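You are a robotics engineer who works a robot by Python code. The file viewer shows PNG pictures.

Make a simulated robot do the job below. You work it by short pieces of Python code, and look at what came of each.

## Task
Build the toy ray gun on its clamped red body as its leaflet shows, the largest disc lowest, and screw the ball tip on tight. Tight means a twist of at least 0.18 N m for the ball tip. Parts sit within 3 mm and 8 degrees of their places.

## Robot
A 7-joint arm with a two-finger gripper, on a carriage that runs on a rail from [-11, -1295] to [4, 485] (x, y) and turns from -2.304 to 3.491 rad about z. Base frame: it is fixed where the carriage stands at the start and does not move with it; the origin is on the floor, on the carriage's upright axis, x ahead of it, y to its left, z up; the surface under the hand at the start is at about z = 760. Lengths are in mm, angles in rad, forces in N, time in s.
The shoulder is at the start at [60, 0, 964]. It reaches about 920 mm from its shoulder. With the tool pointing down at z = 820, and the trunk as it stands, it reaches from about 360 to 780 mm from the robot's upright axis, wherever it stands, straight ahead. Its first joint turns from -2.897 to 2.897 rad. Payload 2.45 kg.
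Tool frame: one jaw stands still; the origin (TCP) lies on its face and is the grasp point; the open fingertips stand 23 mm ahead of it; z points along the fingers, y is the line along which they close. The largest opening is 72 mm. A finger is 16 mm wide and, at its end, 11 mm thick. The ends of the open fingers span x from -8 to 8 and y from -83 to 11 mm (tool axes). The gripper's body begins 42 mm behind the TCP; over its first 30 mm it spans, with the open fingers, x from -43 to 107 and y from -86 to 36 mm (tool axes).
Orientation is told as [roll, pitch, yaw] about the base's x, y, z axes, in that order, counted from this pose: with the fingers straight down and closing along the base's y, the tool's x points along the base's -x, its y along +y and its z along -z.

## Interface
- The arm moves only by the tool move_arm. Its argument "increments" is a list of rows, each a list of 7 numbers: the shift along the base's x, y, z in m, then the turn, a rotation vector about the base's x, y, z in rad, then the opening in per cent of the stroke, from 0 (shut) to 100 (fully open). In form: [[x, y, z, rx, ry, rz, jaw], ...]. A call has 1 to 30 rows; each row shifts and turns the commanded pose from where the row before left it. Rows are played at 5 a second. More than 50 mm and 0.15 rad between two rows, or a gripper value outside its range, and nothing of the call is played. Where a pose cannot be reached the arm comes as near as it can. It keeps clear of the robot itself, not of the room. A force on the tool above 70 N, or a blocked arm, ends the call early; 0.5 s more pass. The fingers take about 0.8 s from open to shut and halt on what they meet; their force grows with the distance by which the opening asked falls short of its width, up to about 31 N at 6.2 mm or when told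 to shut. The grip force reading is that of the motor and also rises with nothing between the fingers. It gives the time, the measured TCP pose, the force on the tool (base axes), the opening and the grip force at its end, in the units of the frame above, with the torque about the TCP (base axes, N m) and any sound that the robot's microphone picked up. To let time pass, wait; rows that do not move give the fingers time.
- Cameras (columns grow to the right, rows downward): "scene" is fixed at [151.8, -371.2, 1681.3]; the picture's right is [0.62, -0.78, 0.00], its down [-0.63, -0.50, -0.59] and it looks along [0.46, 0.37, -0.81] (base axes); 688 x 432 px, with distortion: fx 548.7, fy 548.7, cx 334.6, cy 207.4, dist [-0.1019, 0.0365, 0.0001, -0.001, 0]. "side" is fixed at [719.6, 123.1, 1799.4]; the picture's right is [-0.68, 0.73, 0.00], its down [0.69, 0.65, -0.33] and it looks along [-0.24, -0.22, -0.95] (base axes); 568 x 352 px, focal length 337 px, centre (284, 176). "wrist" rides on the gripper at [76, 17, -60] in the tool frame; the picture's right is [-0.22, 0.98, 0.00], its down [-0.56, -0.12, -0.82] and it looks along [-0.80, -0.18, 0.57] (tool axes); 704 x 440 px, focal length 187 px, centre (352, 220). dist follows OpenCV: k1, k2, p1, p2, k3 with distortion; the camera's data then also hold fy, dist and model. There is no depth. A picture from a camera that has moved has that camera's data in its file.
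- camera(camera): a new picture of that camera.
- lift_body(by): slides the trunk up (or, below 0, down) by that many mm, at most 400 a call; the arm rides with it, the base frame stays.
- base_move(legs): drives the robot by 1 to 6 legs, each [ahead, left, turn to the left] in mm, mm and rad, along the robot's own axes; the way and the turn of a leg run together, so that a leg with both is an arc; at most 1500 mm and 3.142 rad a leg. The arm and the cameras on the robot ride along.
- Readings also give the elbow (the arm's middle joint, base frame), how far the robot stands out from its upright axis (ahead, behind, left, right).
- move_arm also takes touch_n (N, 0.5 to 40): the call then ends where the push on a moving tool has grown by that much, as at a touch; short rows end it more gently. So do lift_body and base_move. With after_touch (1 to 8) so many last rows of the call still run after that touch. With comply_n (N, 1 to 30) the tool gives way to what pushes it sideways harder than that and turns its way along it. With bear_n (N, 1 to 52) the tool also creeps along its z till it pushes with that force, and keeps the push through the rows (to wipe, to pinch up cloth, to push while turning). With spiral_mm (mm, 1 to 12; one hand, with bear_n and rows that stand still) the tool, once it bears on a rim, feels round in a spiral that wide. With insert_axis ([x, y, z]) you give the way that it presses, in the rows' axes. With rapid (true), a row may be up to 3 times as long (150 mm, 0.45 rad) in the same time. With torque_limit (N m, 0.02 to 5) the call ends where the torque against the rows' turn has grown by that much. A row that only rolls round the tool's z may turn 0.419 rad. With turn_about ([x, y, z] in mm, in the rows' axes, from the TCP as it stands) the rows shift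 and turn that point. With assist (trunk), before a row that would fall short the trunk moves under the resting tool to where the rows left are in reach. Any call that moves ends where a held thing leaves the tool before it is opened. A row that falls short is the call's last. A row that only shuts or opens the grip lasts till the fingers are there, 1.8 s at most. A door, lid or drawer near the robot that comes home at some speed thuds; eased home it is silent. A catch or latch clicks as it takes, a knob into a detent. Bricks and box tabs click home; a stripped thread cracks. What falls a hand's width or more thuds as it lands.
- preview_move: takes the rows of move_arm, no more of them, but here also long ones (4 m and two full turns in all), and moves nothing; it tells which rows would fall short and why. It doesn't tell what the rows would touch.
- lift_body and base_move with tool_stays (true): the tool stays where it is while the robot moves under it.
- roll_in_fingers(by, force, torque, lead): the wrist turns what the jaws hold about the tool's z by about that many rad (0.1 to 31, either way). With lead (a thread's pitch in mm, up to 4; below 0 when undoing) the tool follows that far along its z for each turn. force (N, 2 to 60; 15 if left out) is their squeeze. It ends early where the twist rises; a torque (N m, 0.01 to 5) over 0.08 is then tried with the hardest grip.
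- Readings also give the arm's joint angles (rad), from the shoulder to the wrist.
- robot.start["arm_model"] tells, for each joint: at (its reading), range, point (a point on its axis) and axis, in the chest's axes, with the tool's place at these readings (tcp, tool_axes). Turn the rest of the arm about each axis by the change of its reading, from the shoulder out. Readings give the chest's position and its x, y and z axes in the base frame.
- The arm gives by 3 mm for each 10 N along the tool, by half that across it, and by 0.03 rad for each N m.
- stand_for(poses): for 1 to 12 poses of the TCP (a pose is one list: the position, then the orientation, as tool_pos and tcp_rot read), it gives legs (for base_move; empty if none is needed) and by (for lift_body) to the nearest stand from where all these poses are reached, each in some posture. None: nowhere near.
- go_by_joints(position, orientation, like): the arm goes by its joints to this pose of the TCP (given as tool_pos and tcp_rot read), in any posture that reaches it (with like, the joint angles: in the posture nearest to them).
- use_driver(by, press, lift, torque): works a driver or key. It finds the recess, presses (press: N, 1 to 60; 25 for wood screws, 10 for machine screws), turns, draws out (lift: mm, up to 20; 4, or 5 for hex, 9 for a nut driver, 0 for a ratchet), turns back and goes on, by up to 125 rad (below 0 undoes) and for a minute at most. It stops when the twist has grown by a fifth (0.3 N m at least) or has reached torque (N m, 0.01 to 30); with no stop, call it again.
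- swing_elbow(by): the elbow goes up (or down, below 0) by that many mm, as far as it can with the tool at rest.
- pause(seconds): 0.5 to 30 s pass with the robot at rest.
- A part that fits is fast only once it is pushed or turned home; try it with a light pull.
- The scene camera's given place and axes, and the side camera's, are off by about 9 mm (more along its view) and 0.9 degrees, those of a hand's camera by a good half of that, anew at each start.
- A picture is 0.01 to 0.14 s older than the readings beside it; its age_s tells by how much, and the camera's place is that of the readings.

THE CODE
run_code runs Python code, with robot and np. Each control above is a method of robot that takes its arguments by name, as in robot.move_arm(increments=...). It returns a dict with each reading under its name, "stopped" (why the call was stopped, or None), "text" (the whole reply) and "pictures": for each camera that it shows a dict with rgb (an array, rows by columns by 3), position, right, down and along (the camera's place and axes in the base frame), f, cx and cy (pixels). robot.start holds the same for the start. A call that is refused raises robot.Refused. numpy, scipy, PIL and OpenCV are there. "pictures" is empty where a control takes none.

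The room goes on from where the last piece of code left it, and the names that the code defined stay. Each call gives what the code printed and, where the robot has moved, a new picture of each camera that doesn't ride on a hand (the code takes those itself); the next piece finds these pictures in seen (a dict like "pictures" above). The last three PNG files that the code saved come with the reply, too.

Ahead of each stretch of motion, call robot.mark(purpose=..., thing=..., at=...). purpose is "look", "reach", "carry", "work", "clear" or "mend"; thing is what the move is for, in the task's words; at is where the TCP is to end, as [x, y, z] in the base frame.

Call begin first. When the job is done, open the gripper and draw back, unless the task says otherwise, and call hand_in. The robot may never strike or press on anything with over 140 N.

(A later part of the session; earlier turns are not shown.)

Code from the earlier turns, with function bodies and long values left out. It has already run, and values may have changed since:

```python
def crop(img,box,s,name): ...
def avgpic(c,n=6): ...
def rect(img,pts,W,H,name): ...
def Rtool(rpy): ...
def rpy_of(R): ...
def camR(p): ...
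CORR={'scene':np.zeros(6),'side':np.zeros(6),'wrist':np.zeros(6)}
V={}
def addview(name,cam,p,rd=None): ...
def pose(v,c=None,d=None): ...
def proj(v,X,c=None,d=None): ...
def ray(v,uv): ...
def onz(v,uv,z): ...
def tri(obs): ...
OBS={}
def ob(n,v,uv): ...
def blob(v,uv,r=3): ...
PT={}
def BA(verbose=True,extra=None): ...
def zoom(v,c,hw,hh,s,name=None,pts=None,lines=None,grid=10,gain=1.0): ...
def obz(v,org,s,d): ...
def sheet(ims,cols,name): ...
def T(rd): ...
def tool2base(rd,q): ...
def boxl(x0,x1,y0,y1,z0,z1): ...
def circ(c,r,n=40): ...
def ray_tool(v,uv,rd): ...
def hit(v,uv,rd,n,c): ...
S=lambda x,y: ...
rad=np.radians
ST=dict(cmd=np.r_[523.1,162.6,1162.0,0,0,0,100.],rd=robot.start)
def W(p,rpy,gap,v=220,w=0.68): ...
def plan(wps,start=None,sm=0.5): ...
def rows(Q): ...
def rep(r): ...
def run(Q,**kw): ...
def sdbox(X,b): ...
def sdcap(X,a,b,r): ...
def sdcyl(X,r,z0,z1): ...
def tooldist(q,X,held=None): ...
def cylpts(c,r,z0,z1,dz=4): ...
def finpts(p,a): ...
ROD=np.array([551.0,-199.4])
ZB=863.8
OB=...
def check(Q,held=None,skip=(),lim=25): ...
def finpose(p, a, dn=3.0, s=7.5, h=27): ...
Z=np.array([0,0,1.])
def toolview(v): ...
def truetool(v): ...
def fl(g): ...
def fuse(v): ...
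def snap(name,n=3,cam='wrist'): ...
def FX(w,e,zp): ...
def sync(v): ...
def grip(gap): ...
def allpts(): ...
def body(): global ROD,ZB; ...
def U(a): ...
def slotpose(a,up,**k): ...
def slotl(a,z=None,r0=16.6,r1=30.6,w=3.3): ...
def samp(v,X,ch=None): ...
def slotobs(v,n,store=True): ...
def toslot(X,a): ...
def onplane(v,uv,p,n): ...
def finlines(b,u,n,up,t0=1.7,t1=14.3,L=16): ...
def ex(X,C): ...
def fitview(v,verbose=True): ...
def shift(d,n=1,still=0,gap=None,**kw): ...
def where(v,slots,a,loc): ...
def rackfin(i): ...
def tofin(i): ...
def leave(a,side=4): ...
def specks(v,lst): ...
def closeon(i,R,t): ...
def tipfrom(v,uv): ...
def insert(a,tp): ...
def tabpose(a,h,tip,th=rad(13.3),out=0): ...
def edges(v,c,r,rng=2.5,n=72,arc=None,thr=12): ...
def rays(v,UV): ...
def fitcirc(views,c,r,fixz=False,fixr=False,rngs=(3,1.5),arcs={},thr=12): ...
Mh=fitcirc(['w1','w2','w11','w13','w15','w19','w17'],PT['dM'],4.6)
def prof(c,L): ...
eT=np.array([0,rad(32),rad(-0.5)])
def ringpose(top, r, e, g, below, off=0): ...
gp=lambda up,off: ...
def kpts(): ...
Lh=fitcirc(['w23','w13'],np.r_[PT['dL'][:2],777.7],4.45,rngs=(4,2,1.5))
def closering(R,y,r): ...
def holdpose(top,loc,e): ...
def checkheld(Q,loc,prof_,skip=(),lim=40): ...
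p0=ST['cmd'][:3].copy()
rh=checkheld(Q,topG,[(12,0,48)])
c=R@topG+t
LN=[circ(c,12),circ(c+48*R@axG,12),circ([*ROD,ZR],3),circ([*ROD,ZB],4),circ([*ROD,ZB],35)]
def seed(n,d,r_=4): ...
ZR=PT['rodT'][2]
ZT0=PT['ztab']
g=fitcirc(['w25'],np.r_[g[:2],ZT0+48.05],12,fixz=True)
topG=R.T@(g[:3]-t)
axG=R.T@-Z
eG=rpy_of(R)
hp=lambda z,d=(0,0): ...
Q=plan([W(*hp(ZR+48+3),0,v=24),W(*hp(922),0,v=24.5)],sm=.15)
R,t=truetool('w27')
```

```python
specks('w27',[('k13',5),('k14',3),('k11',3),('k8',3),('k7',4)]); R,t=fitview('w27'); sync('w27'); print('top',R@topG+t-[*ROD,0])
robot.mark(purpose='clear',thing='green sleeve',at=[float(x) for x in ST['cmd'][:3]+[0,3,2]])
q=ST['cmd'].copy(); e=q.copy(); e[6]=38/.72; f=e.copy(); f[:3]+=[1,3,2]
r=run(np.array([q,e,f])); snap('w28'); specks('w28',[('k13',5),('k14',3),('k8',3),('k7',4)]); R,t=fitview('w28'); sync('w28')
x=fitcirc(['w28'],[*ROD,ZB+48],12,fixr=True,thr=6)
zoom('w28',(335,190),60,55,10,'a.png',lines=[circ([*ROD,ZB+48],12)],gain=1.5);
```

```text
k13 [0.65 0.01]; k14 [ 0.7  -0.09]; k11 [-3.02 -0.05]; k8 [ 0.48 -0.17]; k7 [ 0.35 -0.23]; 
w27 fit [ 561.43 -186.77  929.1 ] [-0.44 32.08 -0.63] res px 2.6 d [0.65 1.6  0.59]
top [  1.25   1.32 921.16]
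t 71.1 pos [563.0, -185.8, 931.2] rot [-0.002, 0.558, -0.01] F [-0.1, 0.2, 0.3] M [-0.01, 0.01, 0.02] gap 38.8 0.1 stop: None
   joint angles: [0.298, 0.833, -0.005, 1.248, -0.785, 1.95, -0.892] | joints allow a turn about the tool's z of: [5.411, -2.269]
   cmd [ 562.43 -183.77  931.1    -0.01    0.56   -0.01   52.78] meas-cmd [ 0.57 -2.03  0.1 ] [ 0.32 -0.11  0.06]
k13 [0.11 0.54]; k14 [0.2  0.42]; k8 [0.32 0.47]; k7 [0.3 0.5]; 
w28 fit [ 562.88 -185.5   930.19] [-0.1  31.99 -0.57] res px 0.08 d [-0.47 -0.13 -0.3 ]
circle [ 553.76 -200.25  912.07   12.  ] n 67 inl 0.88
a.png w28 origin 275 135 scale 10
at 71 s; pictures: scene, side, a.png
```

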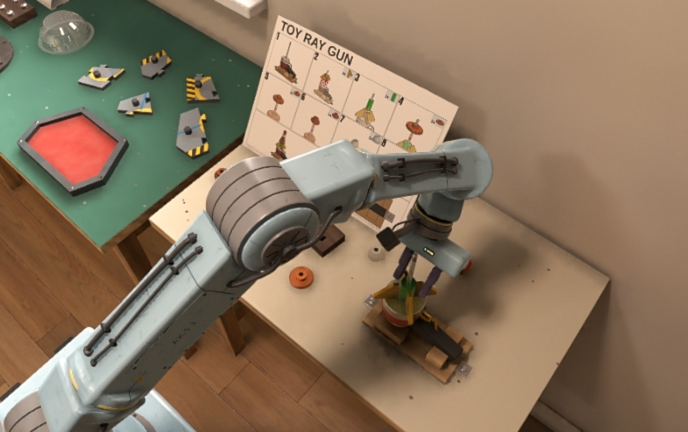

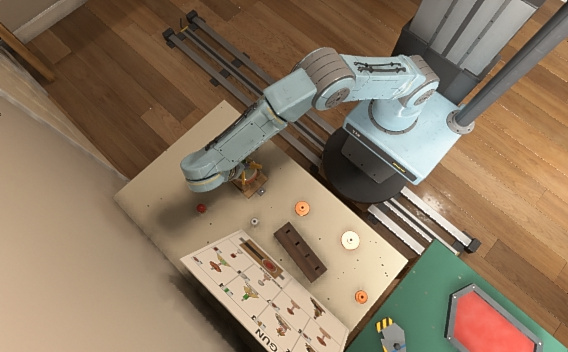

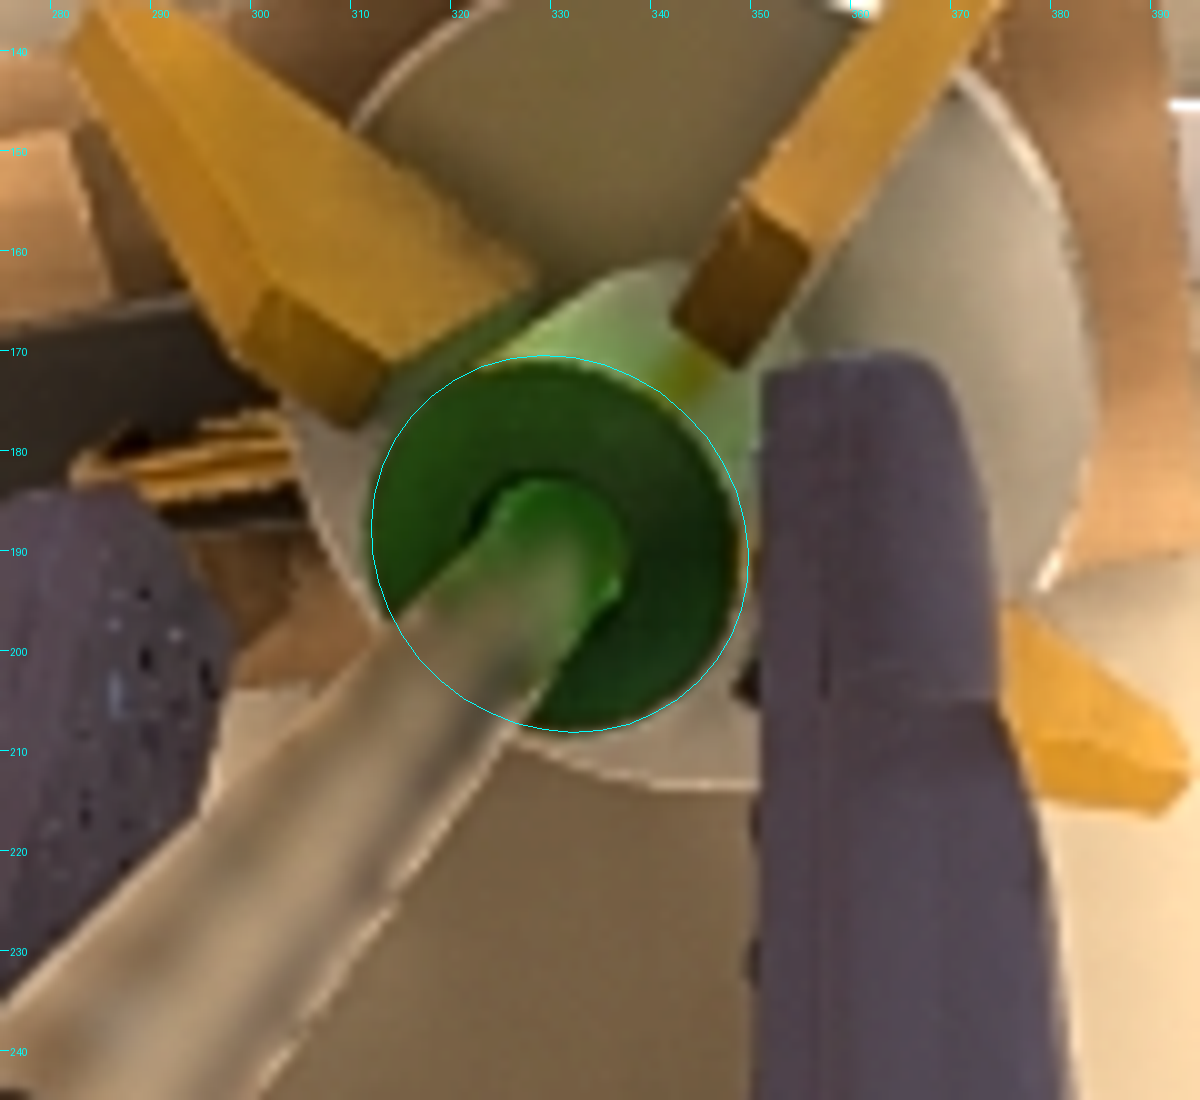

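```python
OBS['k11'].pop('w27')
OB['stack']=cylpts(ROD,12,ZB,ZB+48)
HUBT=np.array([-6.0,-10.0,23.0])+6.0*np.array([np.sin(rad(32)),0,-np.cos(rad(32))])   # wanted place of the hub's top in tool axes (leaning grasp)
def hubpose(c,loc,e,up=0,off=0): return holdpose(np.r_[c[:2],c[2]+up],loc-np.array([0,off,0]),e)
cL=np.r_[Lh[:2],ZT0+18]
p0=ST['cmd'][:3].copy()
Q=plan([W(p0+[12,4,16],eT,38,v=70),W(p0+[36,8,30],eT,38,v=130),W(p0+[36,75,22],eT,38),W(*hubpose(cL,HUBT,eT,55,5),36),W(*hubpose(cL,HUBT,eT,18,4),36,v=130)],sm=.4)
res=check(Q,lim=30); print(tooldist(np.r_[hubpose(cL,HUBT,eT,0,3)[0],eT,50],OB['dL']))
assert res['rod'][0]>6
robot.mark(purpose='reach',thing='largest disc',at=[float(x) for x in hubpose(cL,HUBT,eT)[0]])
run(Q); snap('w29')
zoom('w29',(352,220),352,220,2.2,'a.png',pts=kpts(),grid=50)
print({n:np.round(proj('w29',PT[n])[0]) for n in PT if n[0]=='k'})
```

```text
rows 15 max step 0.0439 0.001 clear {'rod': (10.1, 'fix', 0), 'pD': (7.0, 'mov', 1), 'pA': (2.6, 'fix', 0), 'pC': (9.5, 'mov', 0), 'pB': (4.9, 'fix', 0), 'stack': (2.3, 'fix', 0), 'dL': (11.6, 'fix', 14)}
(np.float64(2.35055708543981), 'mov')
t 74.5 pos [488.2, 182.8, 813.5] rot [-0.002, 0.558, -0.01] F [0.1, 0.1, 0.0] M [-0.02, -0.01, -0.02] gap 35.7 0.0 stop: None
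   joint angles: [-0.229, 0.855, 0.162, 1.651, -0.311, 1.379, -0.065] | joints allow a turn about the tool's z of: [4.887, -3.491]
   cmd [488.12 181.27 812.21   0.     0.56  -0.01  50.  ] meas-cmd [0.08 1.53 1.29] [-0.11 -0.03 -0.07]
a.png w29 origin 0 0 scale 2.2
{'k1': array([425., 326.]), 'k2': array([406., 283.]), 'k3': array([405., 264.]), 'k4': array([422., 231.]), 'k5': array([410., 207.]), 'k6': array([283., 251.]), 'k7': array([285., 337.]), 'k8': array([161., 286.]), 'k9': array([ 48., 206.]), 'k10': array([201., 383.]), 'k11': array([170., 367.]), 'k12': array([ 58., 322.]), 'k13': array([-37., 223.]), 'k14': array([ -6., 276.]), 'k15': array([-126.,  221.])}
at 74 s; pictures: scene, side, a.png
```

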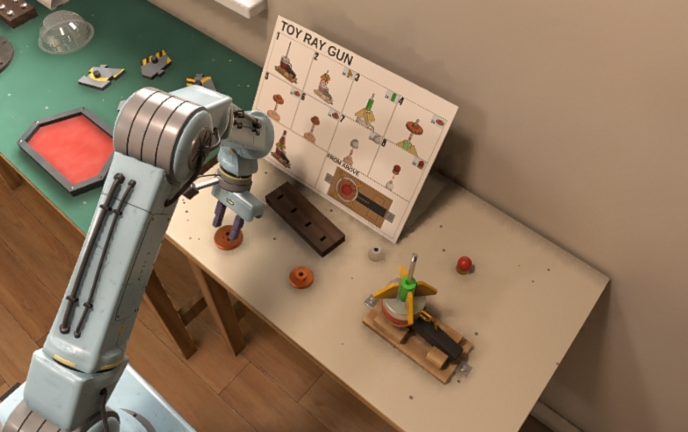

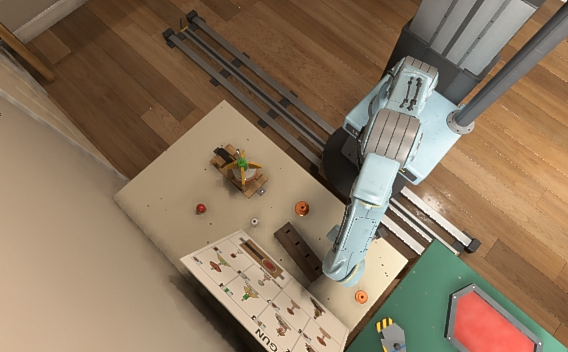

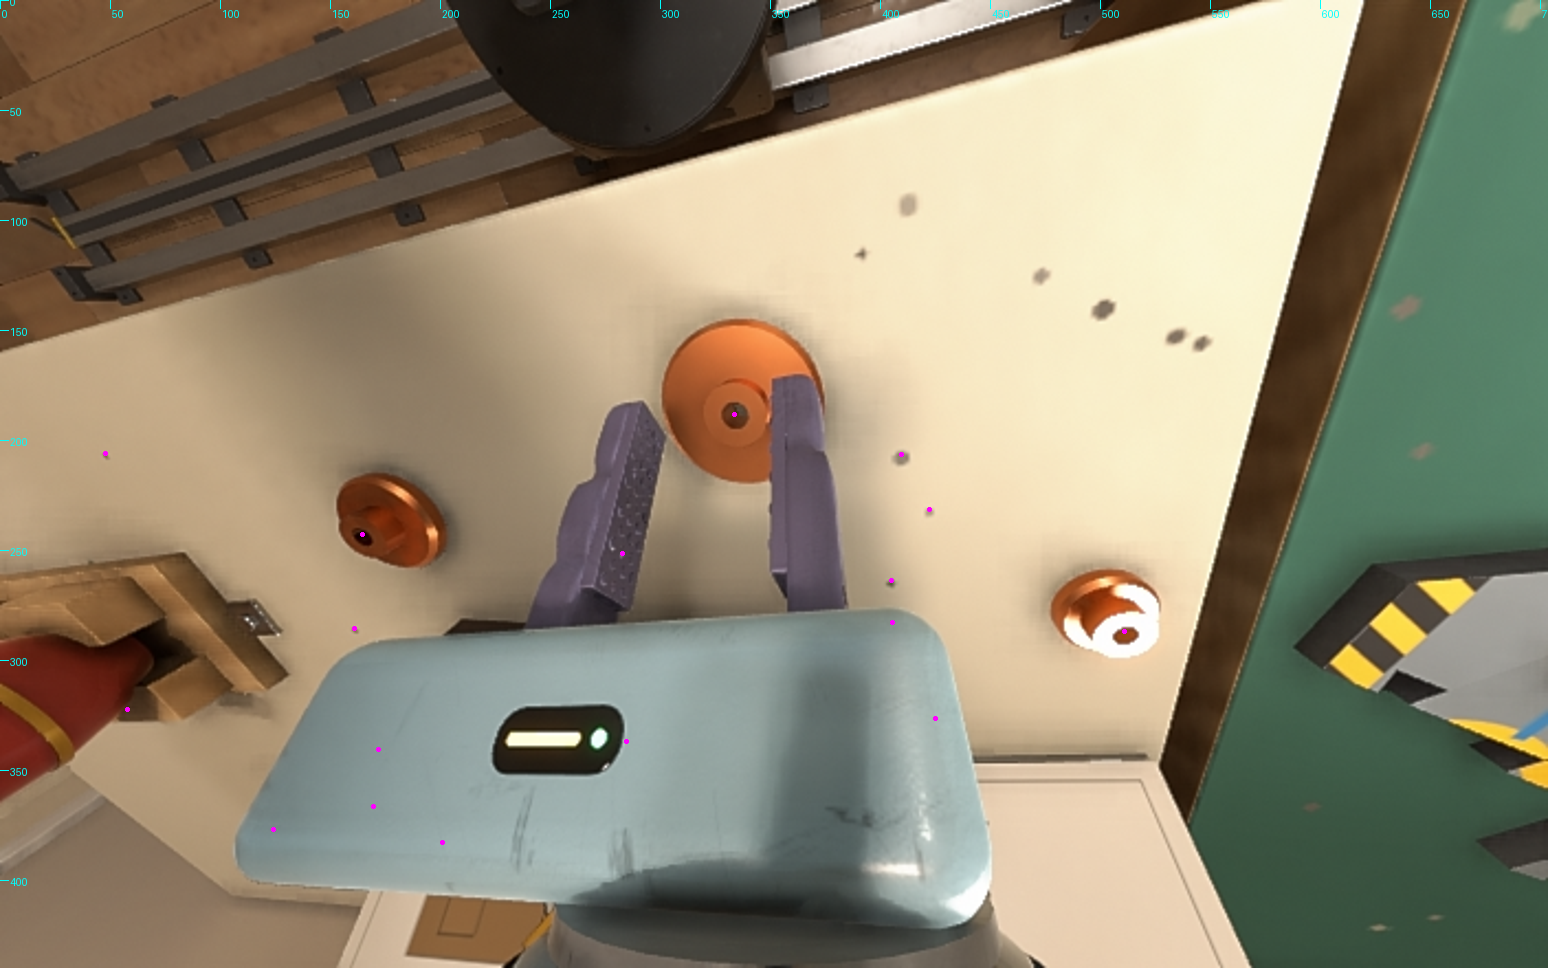

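```python
for n,a,b in[('k16',(1101,258),(908,204)),('k17',(1285,358),(1103,309)),('k18',(1227,326),(1041,275)),('k19',(1047,303),(861,253))]:
    q=blob('w24',np.array(a)/2.2,7); ob(n,'w24',q); ob(n,'w25',blob('w25',np.array(a)/2.2,7)); PT[n]=onz('w24',q,ZT0)
SPK=[('k3',3),('k4',3),('k5',5),('k9',3),('k16',7),('k17',7),('k18',6),('k19',5)]
specks('w29',SPK+[('k8',2)]); R,t=fitview('w29'); sync('w29')
x=fitcirc(['w29'],cL,4.45,fixz=True); cL=x[:3]
Q=plan([W(*hubpose(cL,HUBT,eT,7,3),34,v=50),W(*hubpose(cL,HUBT,eT,0,0.8),28,v=30)],sm=.3); check(Q)
run(Q); r=grip(0); snap('w30'); specks('w30',SPK); R,t=fitview('w30'); sync('w30')
x=fitcirc(['w30'],cL,4.45,fixz=True); x2=fitcirc(['w30'],x[:3]-8.95*Z,27.08,fixr=True)
topL=R.T@(x[:3]-t); axL=R.T@-Z; eL=ST['cmd'][3:6].copy(); print(topL,HUBT)
zoom('w30',(335,185),60,55,10,'a.png',lines=[circ(x[:3],10.5),circ(x[:3]-9*Z,27)],gain=1.2);
```

```text
k3 [0.1  1.55]; k4 [0.35 1.6 ]; k5 [0.2  1.61]; k9 [0.37 1.15]; k16 [0.54 1.85]; k17 [0.75 1.9 ]; k18 [0.66 1.9 ]; k19 [0.44 1.81]; k8 [0.24 1.02]; 
w29 fit [486.87 183.33 812.53] [-0.18 32.01 -0.59] res px 0.2 d [-1.14  0.05 -0.71]
circle [480.85 167.06 777.53   4.48] n 74 inl 1.0
rows 4 max step 0.008 0.002 clear {'dL': (0.0, 'fix', 3)}
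t 75.6 pos [488.8, 176.2, 795.0] rot [-0.002, 0.558, -0.012] F [0.5, -0.5, -0.2] M [0.01, 0.04, 0.01] gap 29.2 0.0 stop: None
   joint angles: [-0.22, 0.887, 0.155, 1.653, -0.304, 1.34, -0.063] | joints allow a turn about the tool's z of: [4.887, -3.491]
   cmd [488.04 177.8  794.21   0.     0.56  -0.01  38.89] meas-cmd [ 0.76 -1.6   0.79] [-0.11 -0.03 -0.19]
t 76.4 pos [488.5, 176.0, 795.2] rot [0.0, 0.555, -0.009] F [-0.1, 0.3, -0.4] M [-0.03, -0.01, -0.01] gap 19.7 31.0 stop: None
   mean force: [0.42, 0.27, -0.07] | joint angles: [-0.218, 0.885, 0.157, 1.658, -0.3, 1.332, -0.063] | joints allow a turn about the tool's z of: [4.887, -3.491]
   cmd [488.04 177.8  794.21   0.     0.56  -0.01   0.  ] meas-cmd [ 0.46 -1.8   0.99] [ 0.   -0.2  -0.02]
k3 [0.1  1.14]; k4 [0.42 0.96]; k5 [0.26 0.86]; k9 [-2.06  1.12]; k16 [ 0.46 -0.15]; k17 [1.47 0.26]; k18 [1.17 0.14]; k19 [0.17 0.13]; 
w30 fit [488.19 176.82 794.48] [ 0.07 31.75 -0.51] res px 0.19 d [-0.3   0.06 -1.27]
circle [480.77 167.09 777.53   4.43] n 74 inl 0.89
circle [480.28 166.97 771.15  27.08] n 54 inl 0.63
[-2.69 -9.82 18.26] [ -2.82 -10.    17.91]
a.png w30 origin 275 130 scale 10
at 76 s; pictures: scene, side, a.png
```

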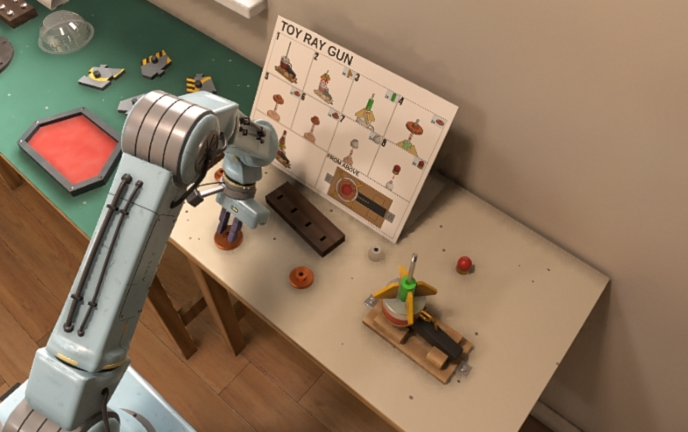

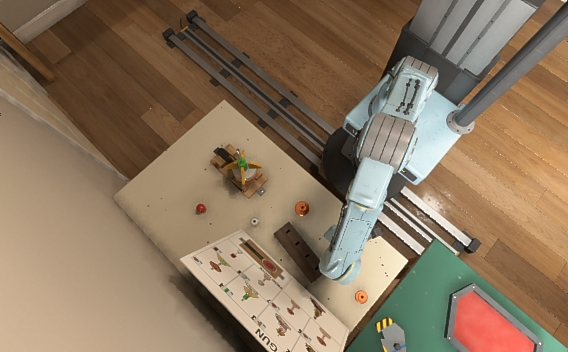

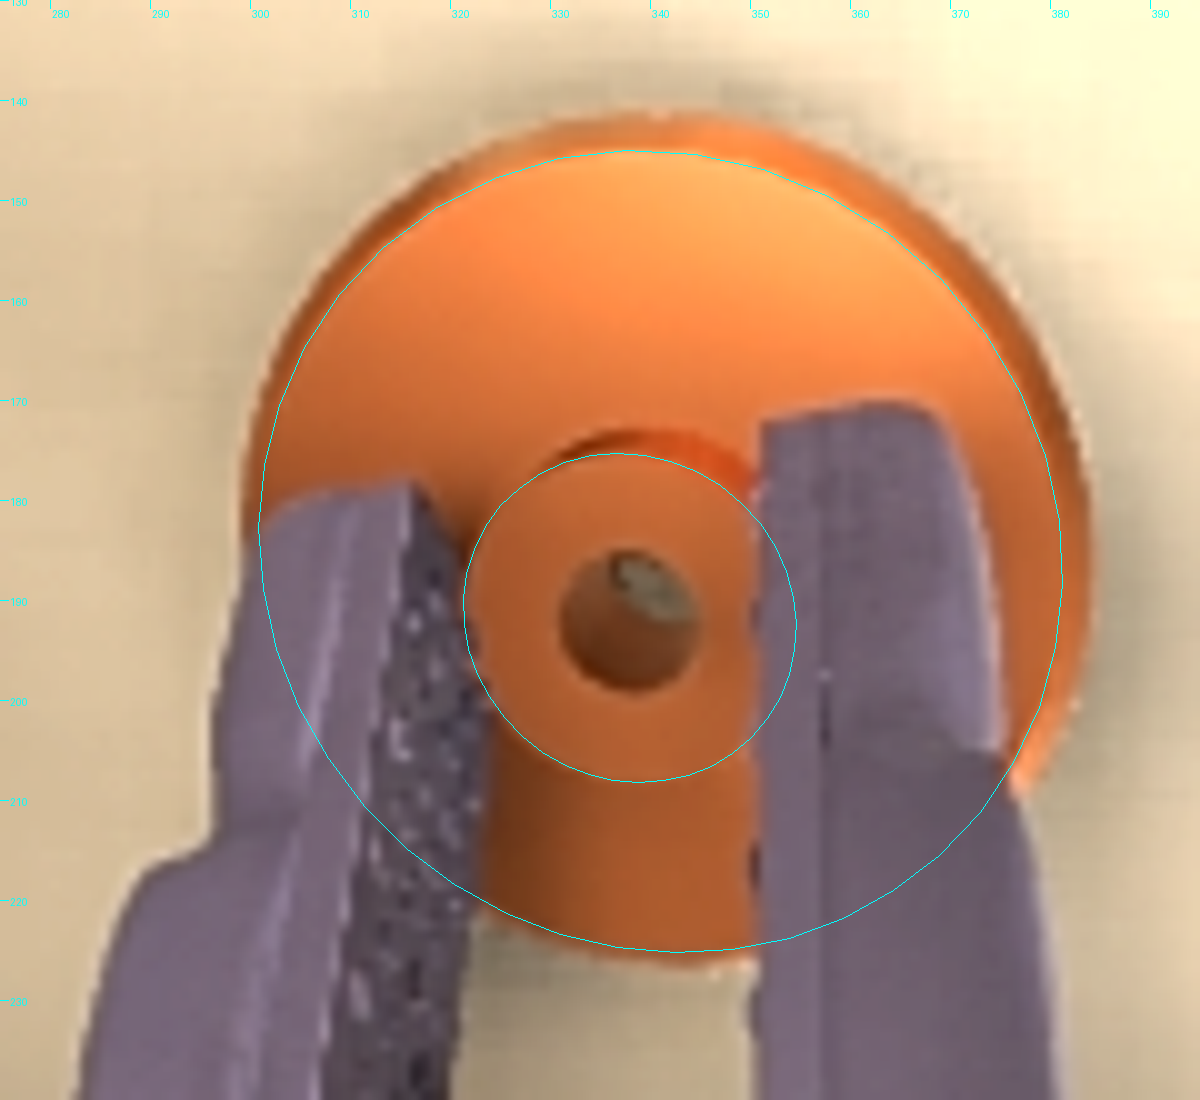

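```python
def carryring(loc,e,H,prof_,thing,zend,v):
    p0=ST['cmd'][:3].copy(); hp=lambda z,d=(0,0): holdpose([ROD[0]+d[0],ROD[1]+d[1],z],loc,e)
    d=(p0-hp(0)[0])[:2]; d=d/np.linalg.norm(d)*55
    Q=plan([W(p0+28*Z,ST['cmd'][3:6],0,v=110),W(*hp(ZR+H+20,d),0),W(*hp(ZR+H+18),0,v=130),W(*hp(ZR+H+6),0,v=60)])
    res=check(Q,lim=40); rh=checkheld(Q,loc,prof_); assert min(x[0] for x in rh.values())>5 and min([9]+[x[0] for x in res.values()])>5
    robot.mark(purpose='carry',thing=thing,at=[float(x) for x in hp(zend)[0]])
    run(Q); snap(v)
def autospecks(v,names,r_=3,tol=2.2):
    for n in names:
        q=proj(v,PT[n])[0]
        if not(10<q[0]<694 and 10<q[1]<430): continue
        b=blob(v,q,r_+(1 if n in('k13','k5') else 0))
        if np.linalg.norm(b-q)<tol: ob(n,v,b)
    for it in range(4):
        fitview(v,False); used=[n for n in OBS if v in OBS[n]]
        e={n:np.linalg.norm(proj(v,PT[n])[0]-OBS[n][v]) for n in used}; w=max(e,key=e.get)
        if e[w]<.45: break
        OBS[w].pop(v)
    print('specks',[n for n in OBS if v in OBS[n]]); return fitview(v)
def showheld(v,loc,ax,H,prof_,name):
    R,t=truetool(v); c=R@loc+t; print('top',c-[*ROD,ZR],'bottom',c+H*R@ax-[*ROD,ZR])
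    zoom(v,proj(v,c)[0]+[3,-10],62,58,10,name,lines=[circ(c+h*R@ax,r_) for r_,h in prof_]+[circ([*ROD,ZR],3)],gain=1.4)
OB.pop('dL')
carryring(topL,eL,18,[(10.5,0,9),(29,9,18)],'largest disc',ZB+66,'w31')
autospecks('w31',['k1','k3','k5','k6','k7','k8','k9','k10','k11','k13','k14','k15']); sync('w31')
showheld('w31',topL,axL,18,[(4.45,0),(10.5,0),(27,9)],'a.png')
```

```text
rows 16 max step 0.0436 0.0 clear {'rod': (19.9, 'mov', 15)}
held {'rod': (8.7, 15)}
t 79.9 pos [561.4, -192.3, 1041.2] rot [0.0, 0.555, -0.009] F [-0.1, 0.0, -0.4] M [0.02, 0.04, 0.0] gap 19.2 30.9 stop: None
   joint angles: [0.302, 0.747, -0.021, 1.066, -1.037, 2.361, -1.197] | joints allow a turn about the tool's z of: [5.236, -1.92]
   cmd [ 560.87 -189.79 1040.34    0.      0.55   -0.01    0.  ] meas-cmd [ 0.53 -2.51  0.86] [-0.07  0.05 -0.01]
specks ['k1', 'k3', 'k5', 'k6', 'k7', 'k8', 'k9', 'k10', 'k11', 'k13', 'k14', 'k15']
w31 fit [ 561.18 -191.98 1041.16] [ 0.08 31.79 -0.52] res px 0.22 d [-0.24 -0.36  0.44]
top [ 0.3  -2.18 24.83] bottom [ 0.29 -2.18  6.83]
a.png w31 origin 278 124 scale 10
at 80 s; pictures: scene, side, a.png
```

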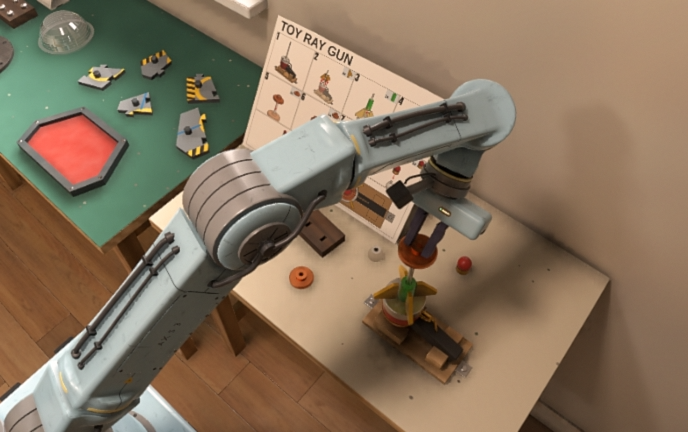

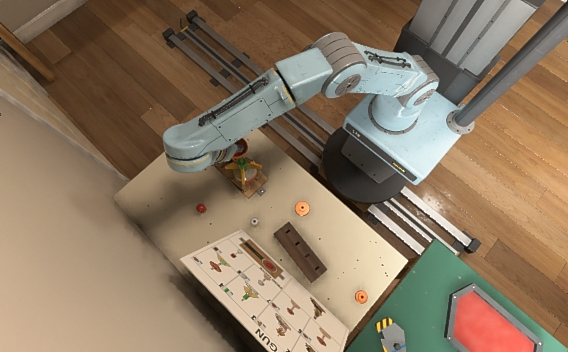

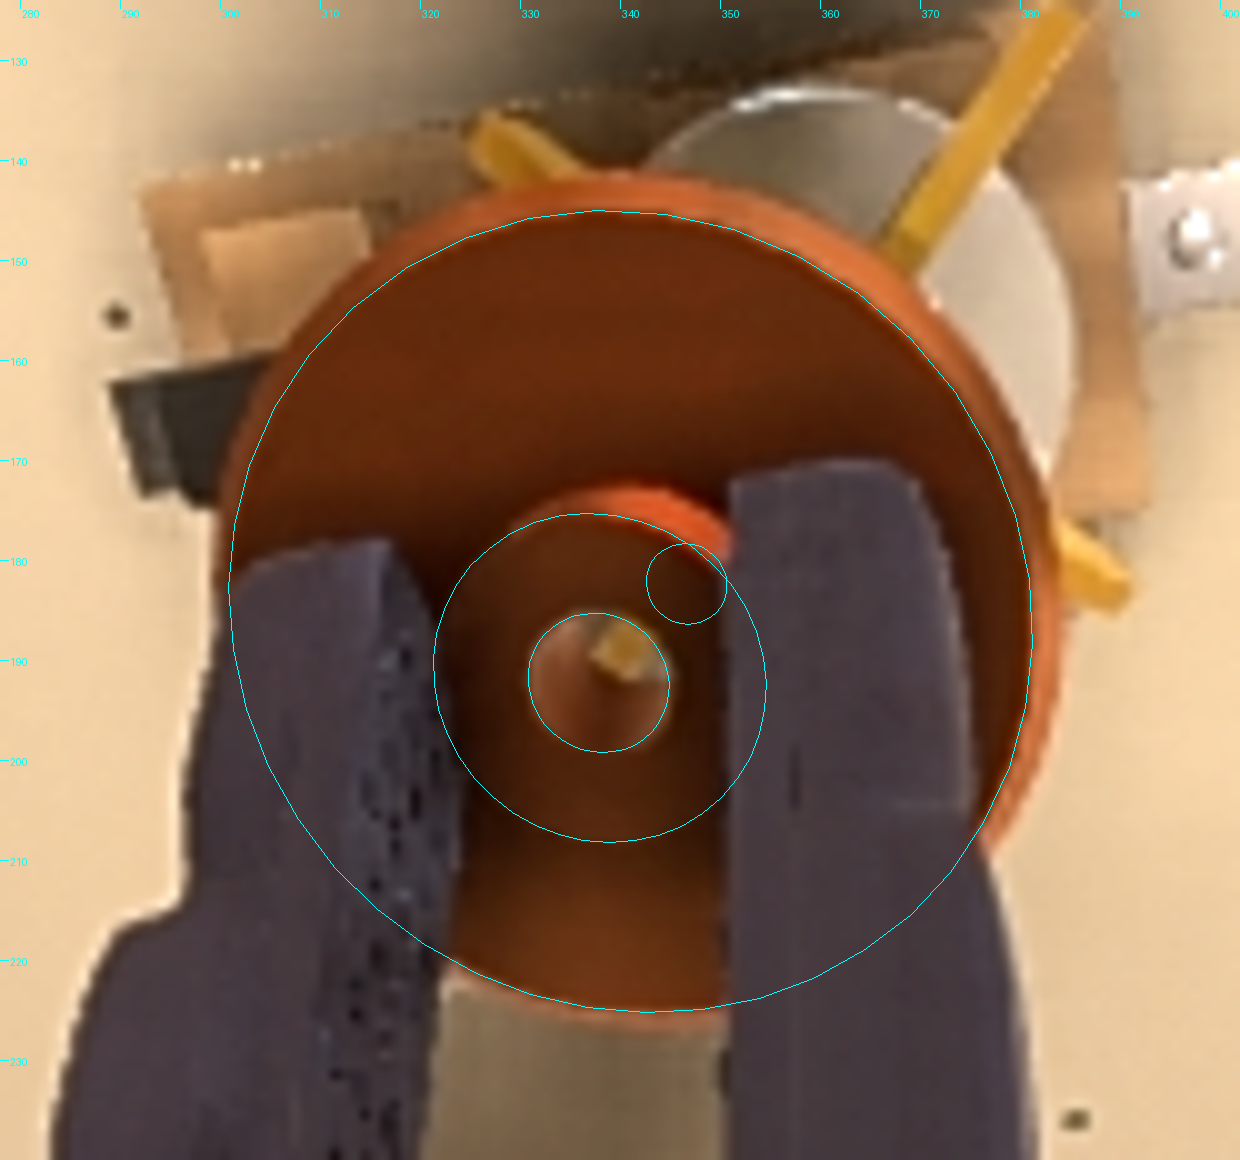

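```python
def thread(loc,e,H,zend,tn=5,lim=15):
    hp=lambda z: holdpose([ROD[0],ROD[1],z],loc,e)
    Q=plan([W(*hp(ZR+H+3.5),0,v=14),W(*hp(zend-2.0),0,v=24.5)],sm=.15); check(Q,held=[(-1,1,2*loc[1]-1,2*loc[1],0,1)],lim=lim)
    return run(Q,touch_n=tn)
r=thread(topL,eL,18,ZB+66); qc=ST['cmd'].copy(); snap('w32')
RS=['k6','k7','k8','k9','k11','k13','k14','k15','k1','k3']
autospecks('w32',RS); sync('w32')
R,t=truetool('w32'); print('hub top',R@topL+t-[*ROD,ZB])
showheld('w32',topL,axL,18,[(4.45,0),(10.5,0),(27,9)],'a.png')
```

```text
rows 21 max step 0.0049 0.0 clear {'rod': (5.6, 'fix', 5), 'stack': (9.2, 'fix', 20), 'pD': (13.6, 'mov', 20), 'pA': (13.6, 'fix', 20)}
t 84.8 pos [561.6, -188.8, 948.6] rot [0.0, 0.555, -0.009] F [0.4, -0.8, -0.2] M [-0.02, 0.02, 0.0] gap 19.2 31.0 stop: stopped in row 21: the force on the tool changed by as much as was asked; the commanded pose now lies on the row's line, as far along as the tool got
   joint angles: [0.318, 0.812, 0.016, 1.234, -0.826, 1.998, -0.92] | joints allow a turn about the tool's z of: [5.411, -2.269] | stopped in row 21: the force on the tool changed by as much as was asked; the commanded pose now lies on the row's line, as far along as the tool got
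   cmd [ 561.6  -188.8   948.6     0.      0.56   -0.01    0.  ] meas-cmd [0. 0. 0.] [0. 0. 0.]
specks ['k6', 'k7', 'k8', 'k9', 'k13', 'k14', 'k15']
w32 fit [ 561.1  -189.31  947.45] [ 0.03 31.79 -0.49] res px 0.1 d [-0.23 -0.74 -0.83]
hub top [ 0.23  0.47 65.82]
top [  0.23   0.47 -68.88] bottom [  0.22   0.46 -86.88]
a.png w32 origin 278 124 scale 10
at 85 s; pictures: scene, side, a.png
```

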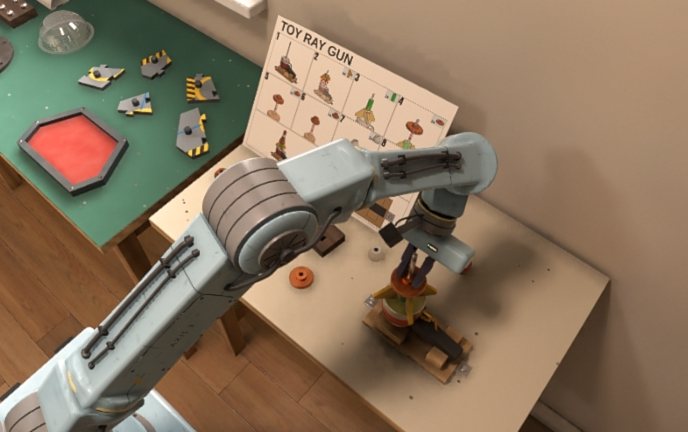

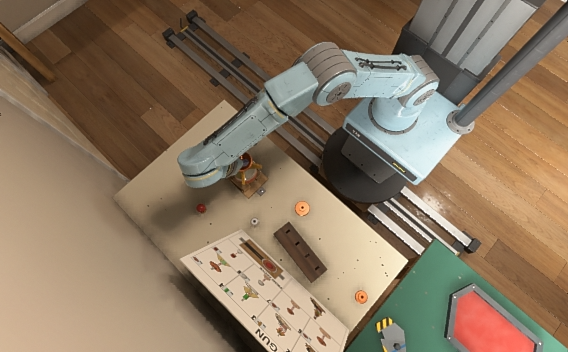

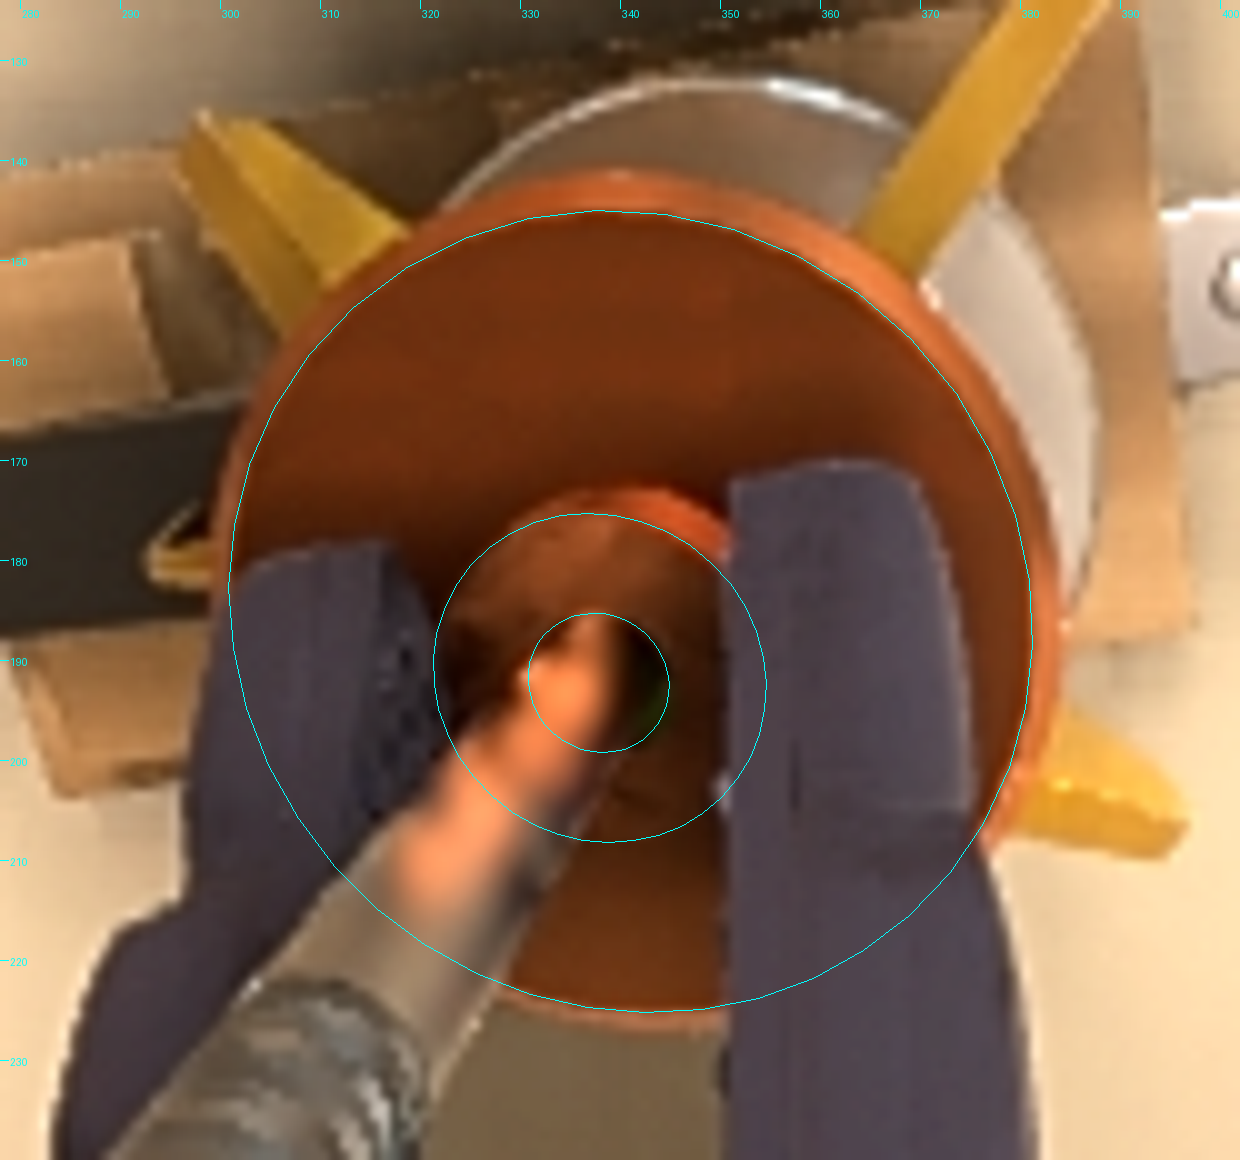

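```python
OB['stack']=np.vstack([cylpts(ROD,29,ZB+48,ZB+57),cylpts(ROD,10.5,ZB+57,ZB+66)])
OB['rack']=np.array([PT['rk4']+a*(PT['rk3']-PT['rk4'])+b*(PT['rk1']-PT['rk4']) for a in np.linspace(0,1,10) for b in np.linspace(0,1,25)])
cM=np.r_[Mh[:2],ZT0+18]
p0=ST['cmd'][:3].copy(); q0=ST['cmd'].copy(); q0[6]=36/.72
Q=plan([W(p0+[2,3,4],eT,36,v=30),W(p0+[12,6,14],eT,36,v=80),W(p0+[38,10,24],eT,36,v=130),W(p0+[38,72,10],eT,36),W(*hubpose(cM,HUBT,eT,55,5),36),W(*hubpose(cM,HUBT,eT,18,4),36,v=130)],start=q0,sm=.4)
res=check(Q,lim=30); assert res['rod'][0]>5
robot.mark(purpose='clear',thing='largest disc',at=[float(x) for x in p0]); grip(36)
robot.mark(purpose='reach',thing='middle disc',at=[float(x) for x in hubpose(cM,HUBT,eT)[0]])
run(Q); snap('w33')
autospecks('w33',['k1','k2','k3','k4','k5','k6','k8','k9','k13']); sync('w33')
zoom('w33',(352,220),352,220,2.2,'a.png',pts=kpts(),grid=50);
```

```text
rows 12 max step 0.0441 0.002 clear {'rod': (6.3, 'fix', 0), 'pD': (19.6, 'mov', 0), 'pA': (15.4, 'fix', 0), 'pC': (21.8, 'mov', 0), 'pB': (17.7, 'fix', 0), 'stack': (0.0, 'fix', 0), 'dM': (11.6, 'fix', 11)}
t 85.6 pos [561.6, -188.7, 948.5] rot [0.0, 0.555, -0.009] F [0.0, 0.4, 0.3] M [0.0, 0.03, 0.0] gap 36.4 0.0 stop: None
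   mean force: [0.06, -0.09, 0.29] | joint angles: [0.318, 0.812, 0.017, 1.234, -0.826, 1.998, -0.92] | joints allow a turn about the tool's z of: [5.411, -2.269]
   cmd [ 561.1  -189.31  947.45    0.      0.55   -0.01   50.  ] meas-cmd [0.5  0.61 1.05] [-0.03  0.01 -0.02]
t 88.4 pos [514.6, 9.7, 814.5] rot [0.0, 0.555, -0.009] F [0.4, -0.6, -0.1] M [0.02, 0.01, -0.04] gap 36.4 0.1 stop: None
   joint angles: [0.051, 0.843, 0.098, 1.67, -0.452, 1.405, -0.323] | joints allow a turn about the tool's z of: [5.236, -3.142]
   cmd [513.8    9.05 812.21   0.     0.56  -0.01  50.  ] meas-cmd [0.8  0.65 2.29] [ 0.   -0.2  -0.02]
specks ['k6', 'k9']
w33 fit [513.75   8.83 812.8 ] [ 0.03 31.84 -0.5 ] res px 0.06 d [ 0.15 -0.7  -1.55]
a.png w33 origin 0 0 scale 2.2
at 88 s; pictures: scene, side, a.png
```

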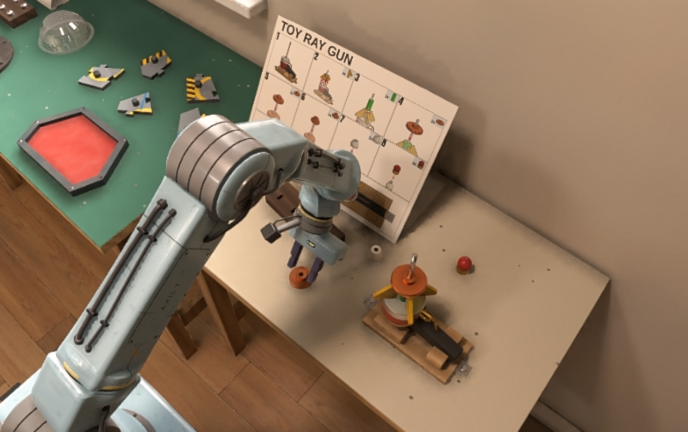

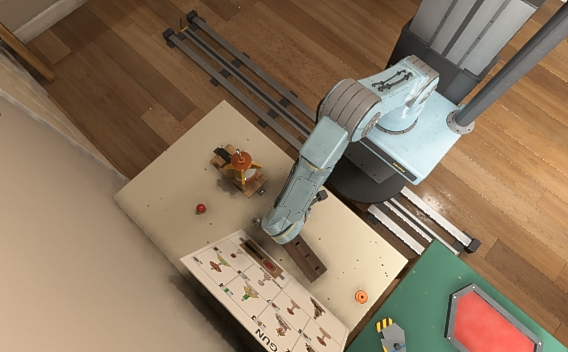

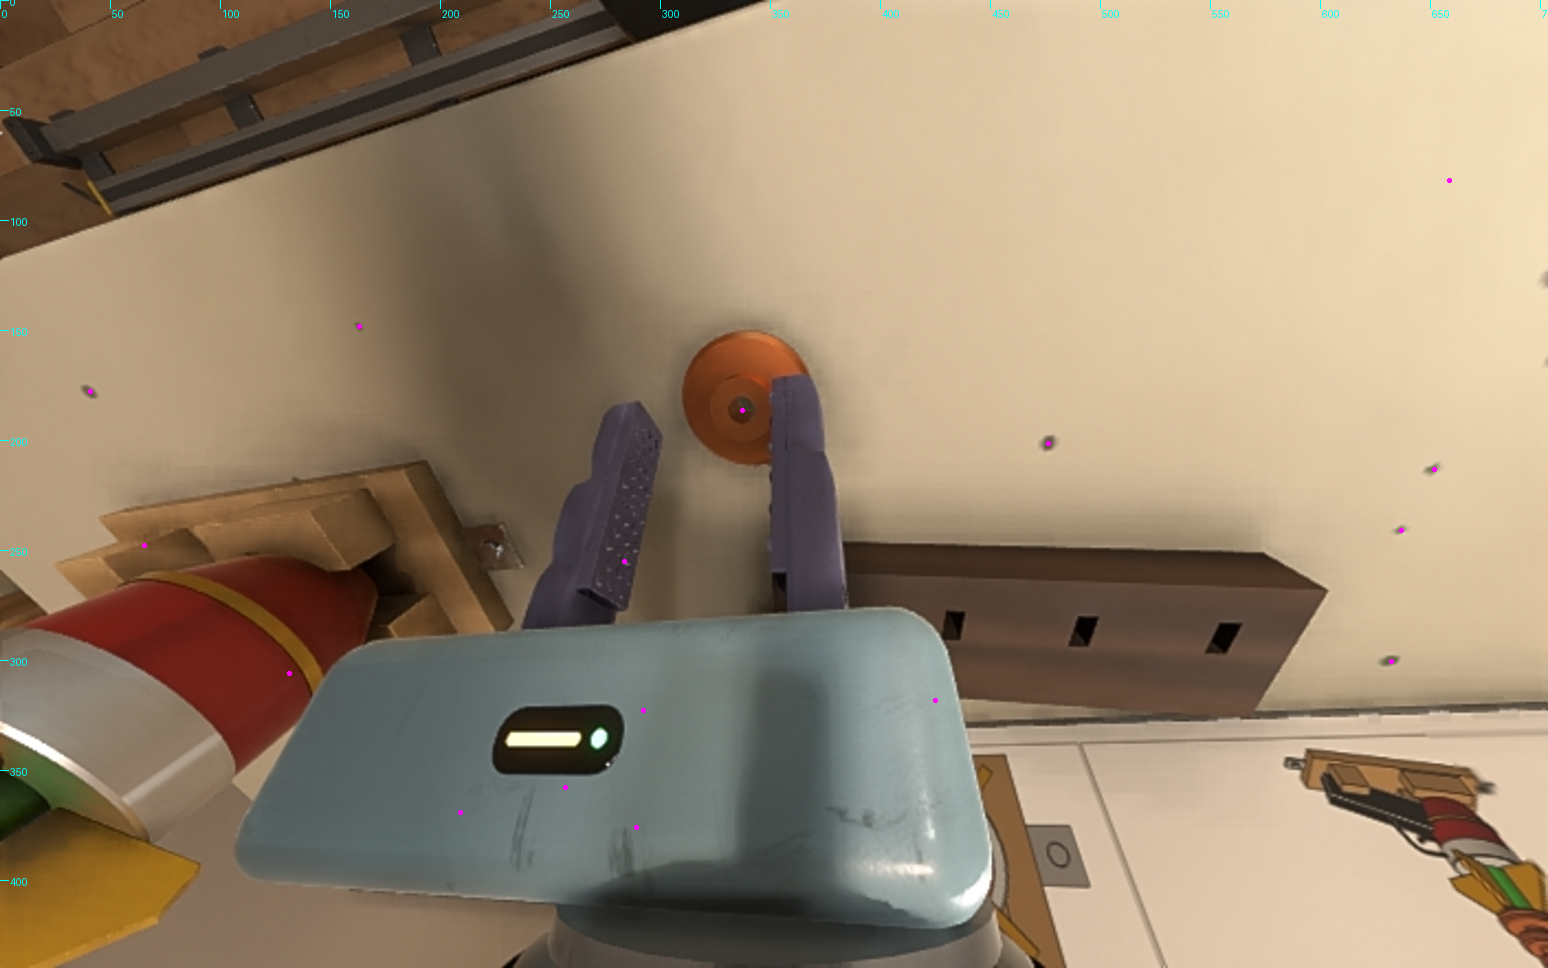

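```python
NS=['k1','k2','k3','k6','k9','k13']
def auto2(v,names,r_=4):
    autospecks(v,names,r_,4.5); R,t=autospecks(v,names,r_,2); sync(v); return R,t
auto2('w33',NS)
x=fitcirc(['w33'],cM,4.45,fixz=True,thr=6); cM=x[:3]
Q=plan([W(*hubpose(cM,HUBT,eT,7,3),34,v=50),W(*hubpose(cM,HUBT,eT,0,0.8),28,v=30)],sm=.3); check(Q)
run(Q); r=grip(0); snap('w34'); R,t=auto2('w34',NS)
x=fitcirc(['w34'],cM,4.45,fixz=True,thr=6)
topM=R.T@(x[:3]-t); axM=R.T@-Z; eM=ST['cmd'][3:6].copy(); print(topM,HUBT)
zoom('w34',(335,185),60,55,10,'a.png',lines=[circ(x[:3],10.5),circ(x[:3]-9*Z,21)],gain=1.2);
```

```text
specks ['k1', 'k2', 'k3', 'k6', 'k9', 'k13']
w33 fit [513.78   8.66 812.89] [ 0.12 31.85 -0.46] res px 0.09 d [ 0.2  -0.99 -1.43]
specks ['k1', 'k2', 'k3', 'k6', 'k9', 'k13']
w33 fit [513.78   8.66 812.89] [ 0.12 31.85 -0.46] res px 0.09 d [ 0.2  -0.99 -1.43]
circle [506.49  -5.09 777.53   4.42] n 74 inl 0.93
rows 4 max step 0.0079 0.002 clear {'dM': (0.1, 'fix', 3)}
t 89.5 pos [513.0, 7.0, 794.3] rot [-0.002, 0.559, -0.011] F [0.3, -0.5, 0.0] M [-0.04, -0.02, -0.01] gap 29.8 0.1 stop: None
   joint angles: [0.052, 0.878, 0.093, 1.669, -0.445, 1.37, -0.311] | joints allow a turn about the tool's z of: [5.236, -3.142]
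   cmd [513.68   5.65 794.21   0.     0.56  -0.01  38.89] meas-cmd [-0.68  1.35  0.09] [-0.11  0.03 -0.13]
t 90.3 pos [513.0, 7.0, 794.4] rot [-0.002, 0.559, -0.011] F [0.5, -0.4, -0.5] M [-0.01, 0.02, -0.01] gap 19.3 30.9 stop: None
   mean force: [0.03, -0.51, -0.17] | joint angles: [0.052, 0.878, 0.093, 1.669, -0.445, 1.37, -0.311] | joints allow a turn about the tool's z of: [5.236, -3.142]
   cmd [513.68   5.65 794.21   0.     0.56  -0.01   0.  ] meas-cmd [-0.68  1.35  0.19] [-0.11  0.03 -0.13]
specks ['k1', 'k2', 'k6', 'k9', 'k13']
w34 fit [513.38   6.35 794.45] [-0.16 32.02 -0.61] res px 0.1 d [-0.01 -0.77 -0.55]
specks ['k1', 'k2', 'k6', 'k9', 'k13']
w34 fit [513.42   6.33 794.45] [-0.15 32.04 -0.61] res px 0.05 d [ 0.06 -0.79 -0.54]
circle [506.55  -3.4  777.53   4.5 ] n 73 inl 0.85
[-3.25 -9.76 17.95] [ -2.82 -10.    17.91]
a.png w34 origin 275 130 scale 10
at 90 s; pictures: scene, side, a.png
```

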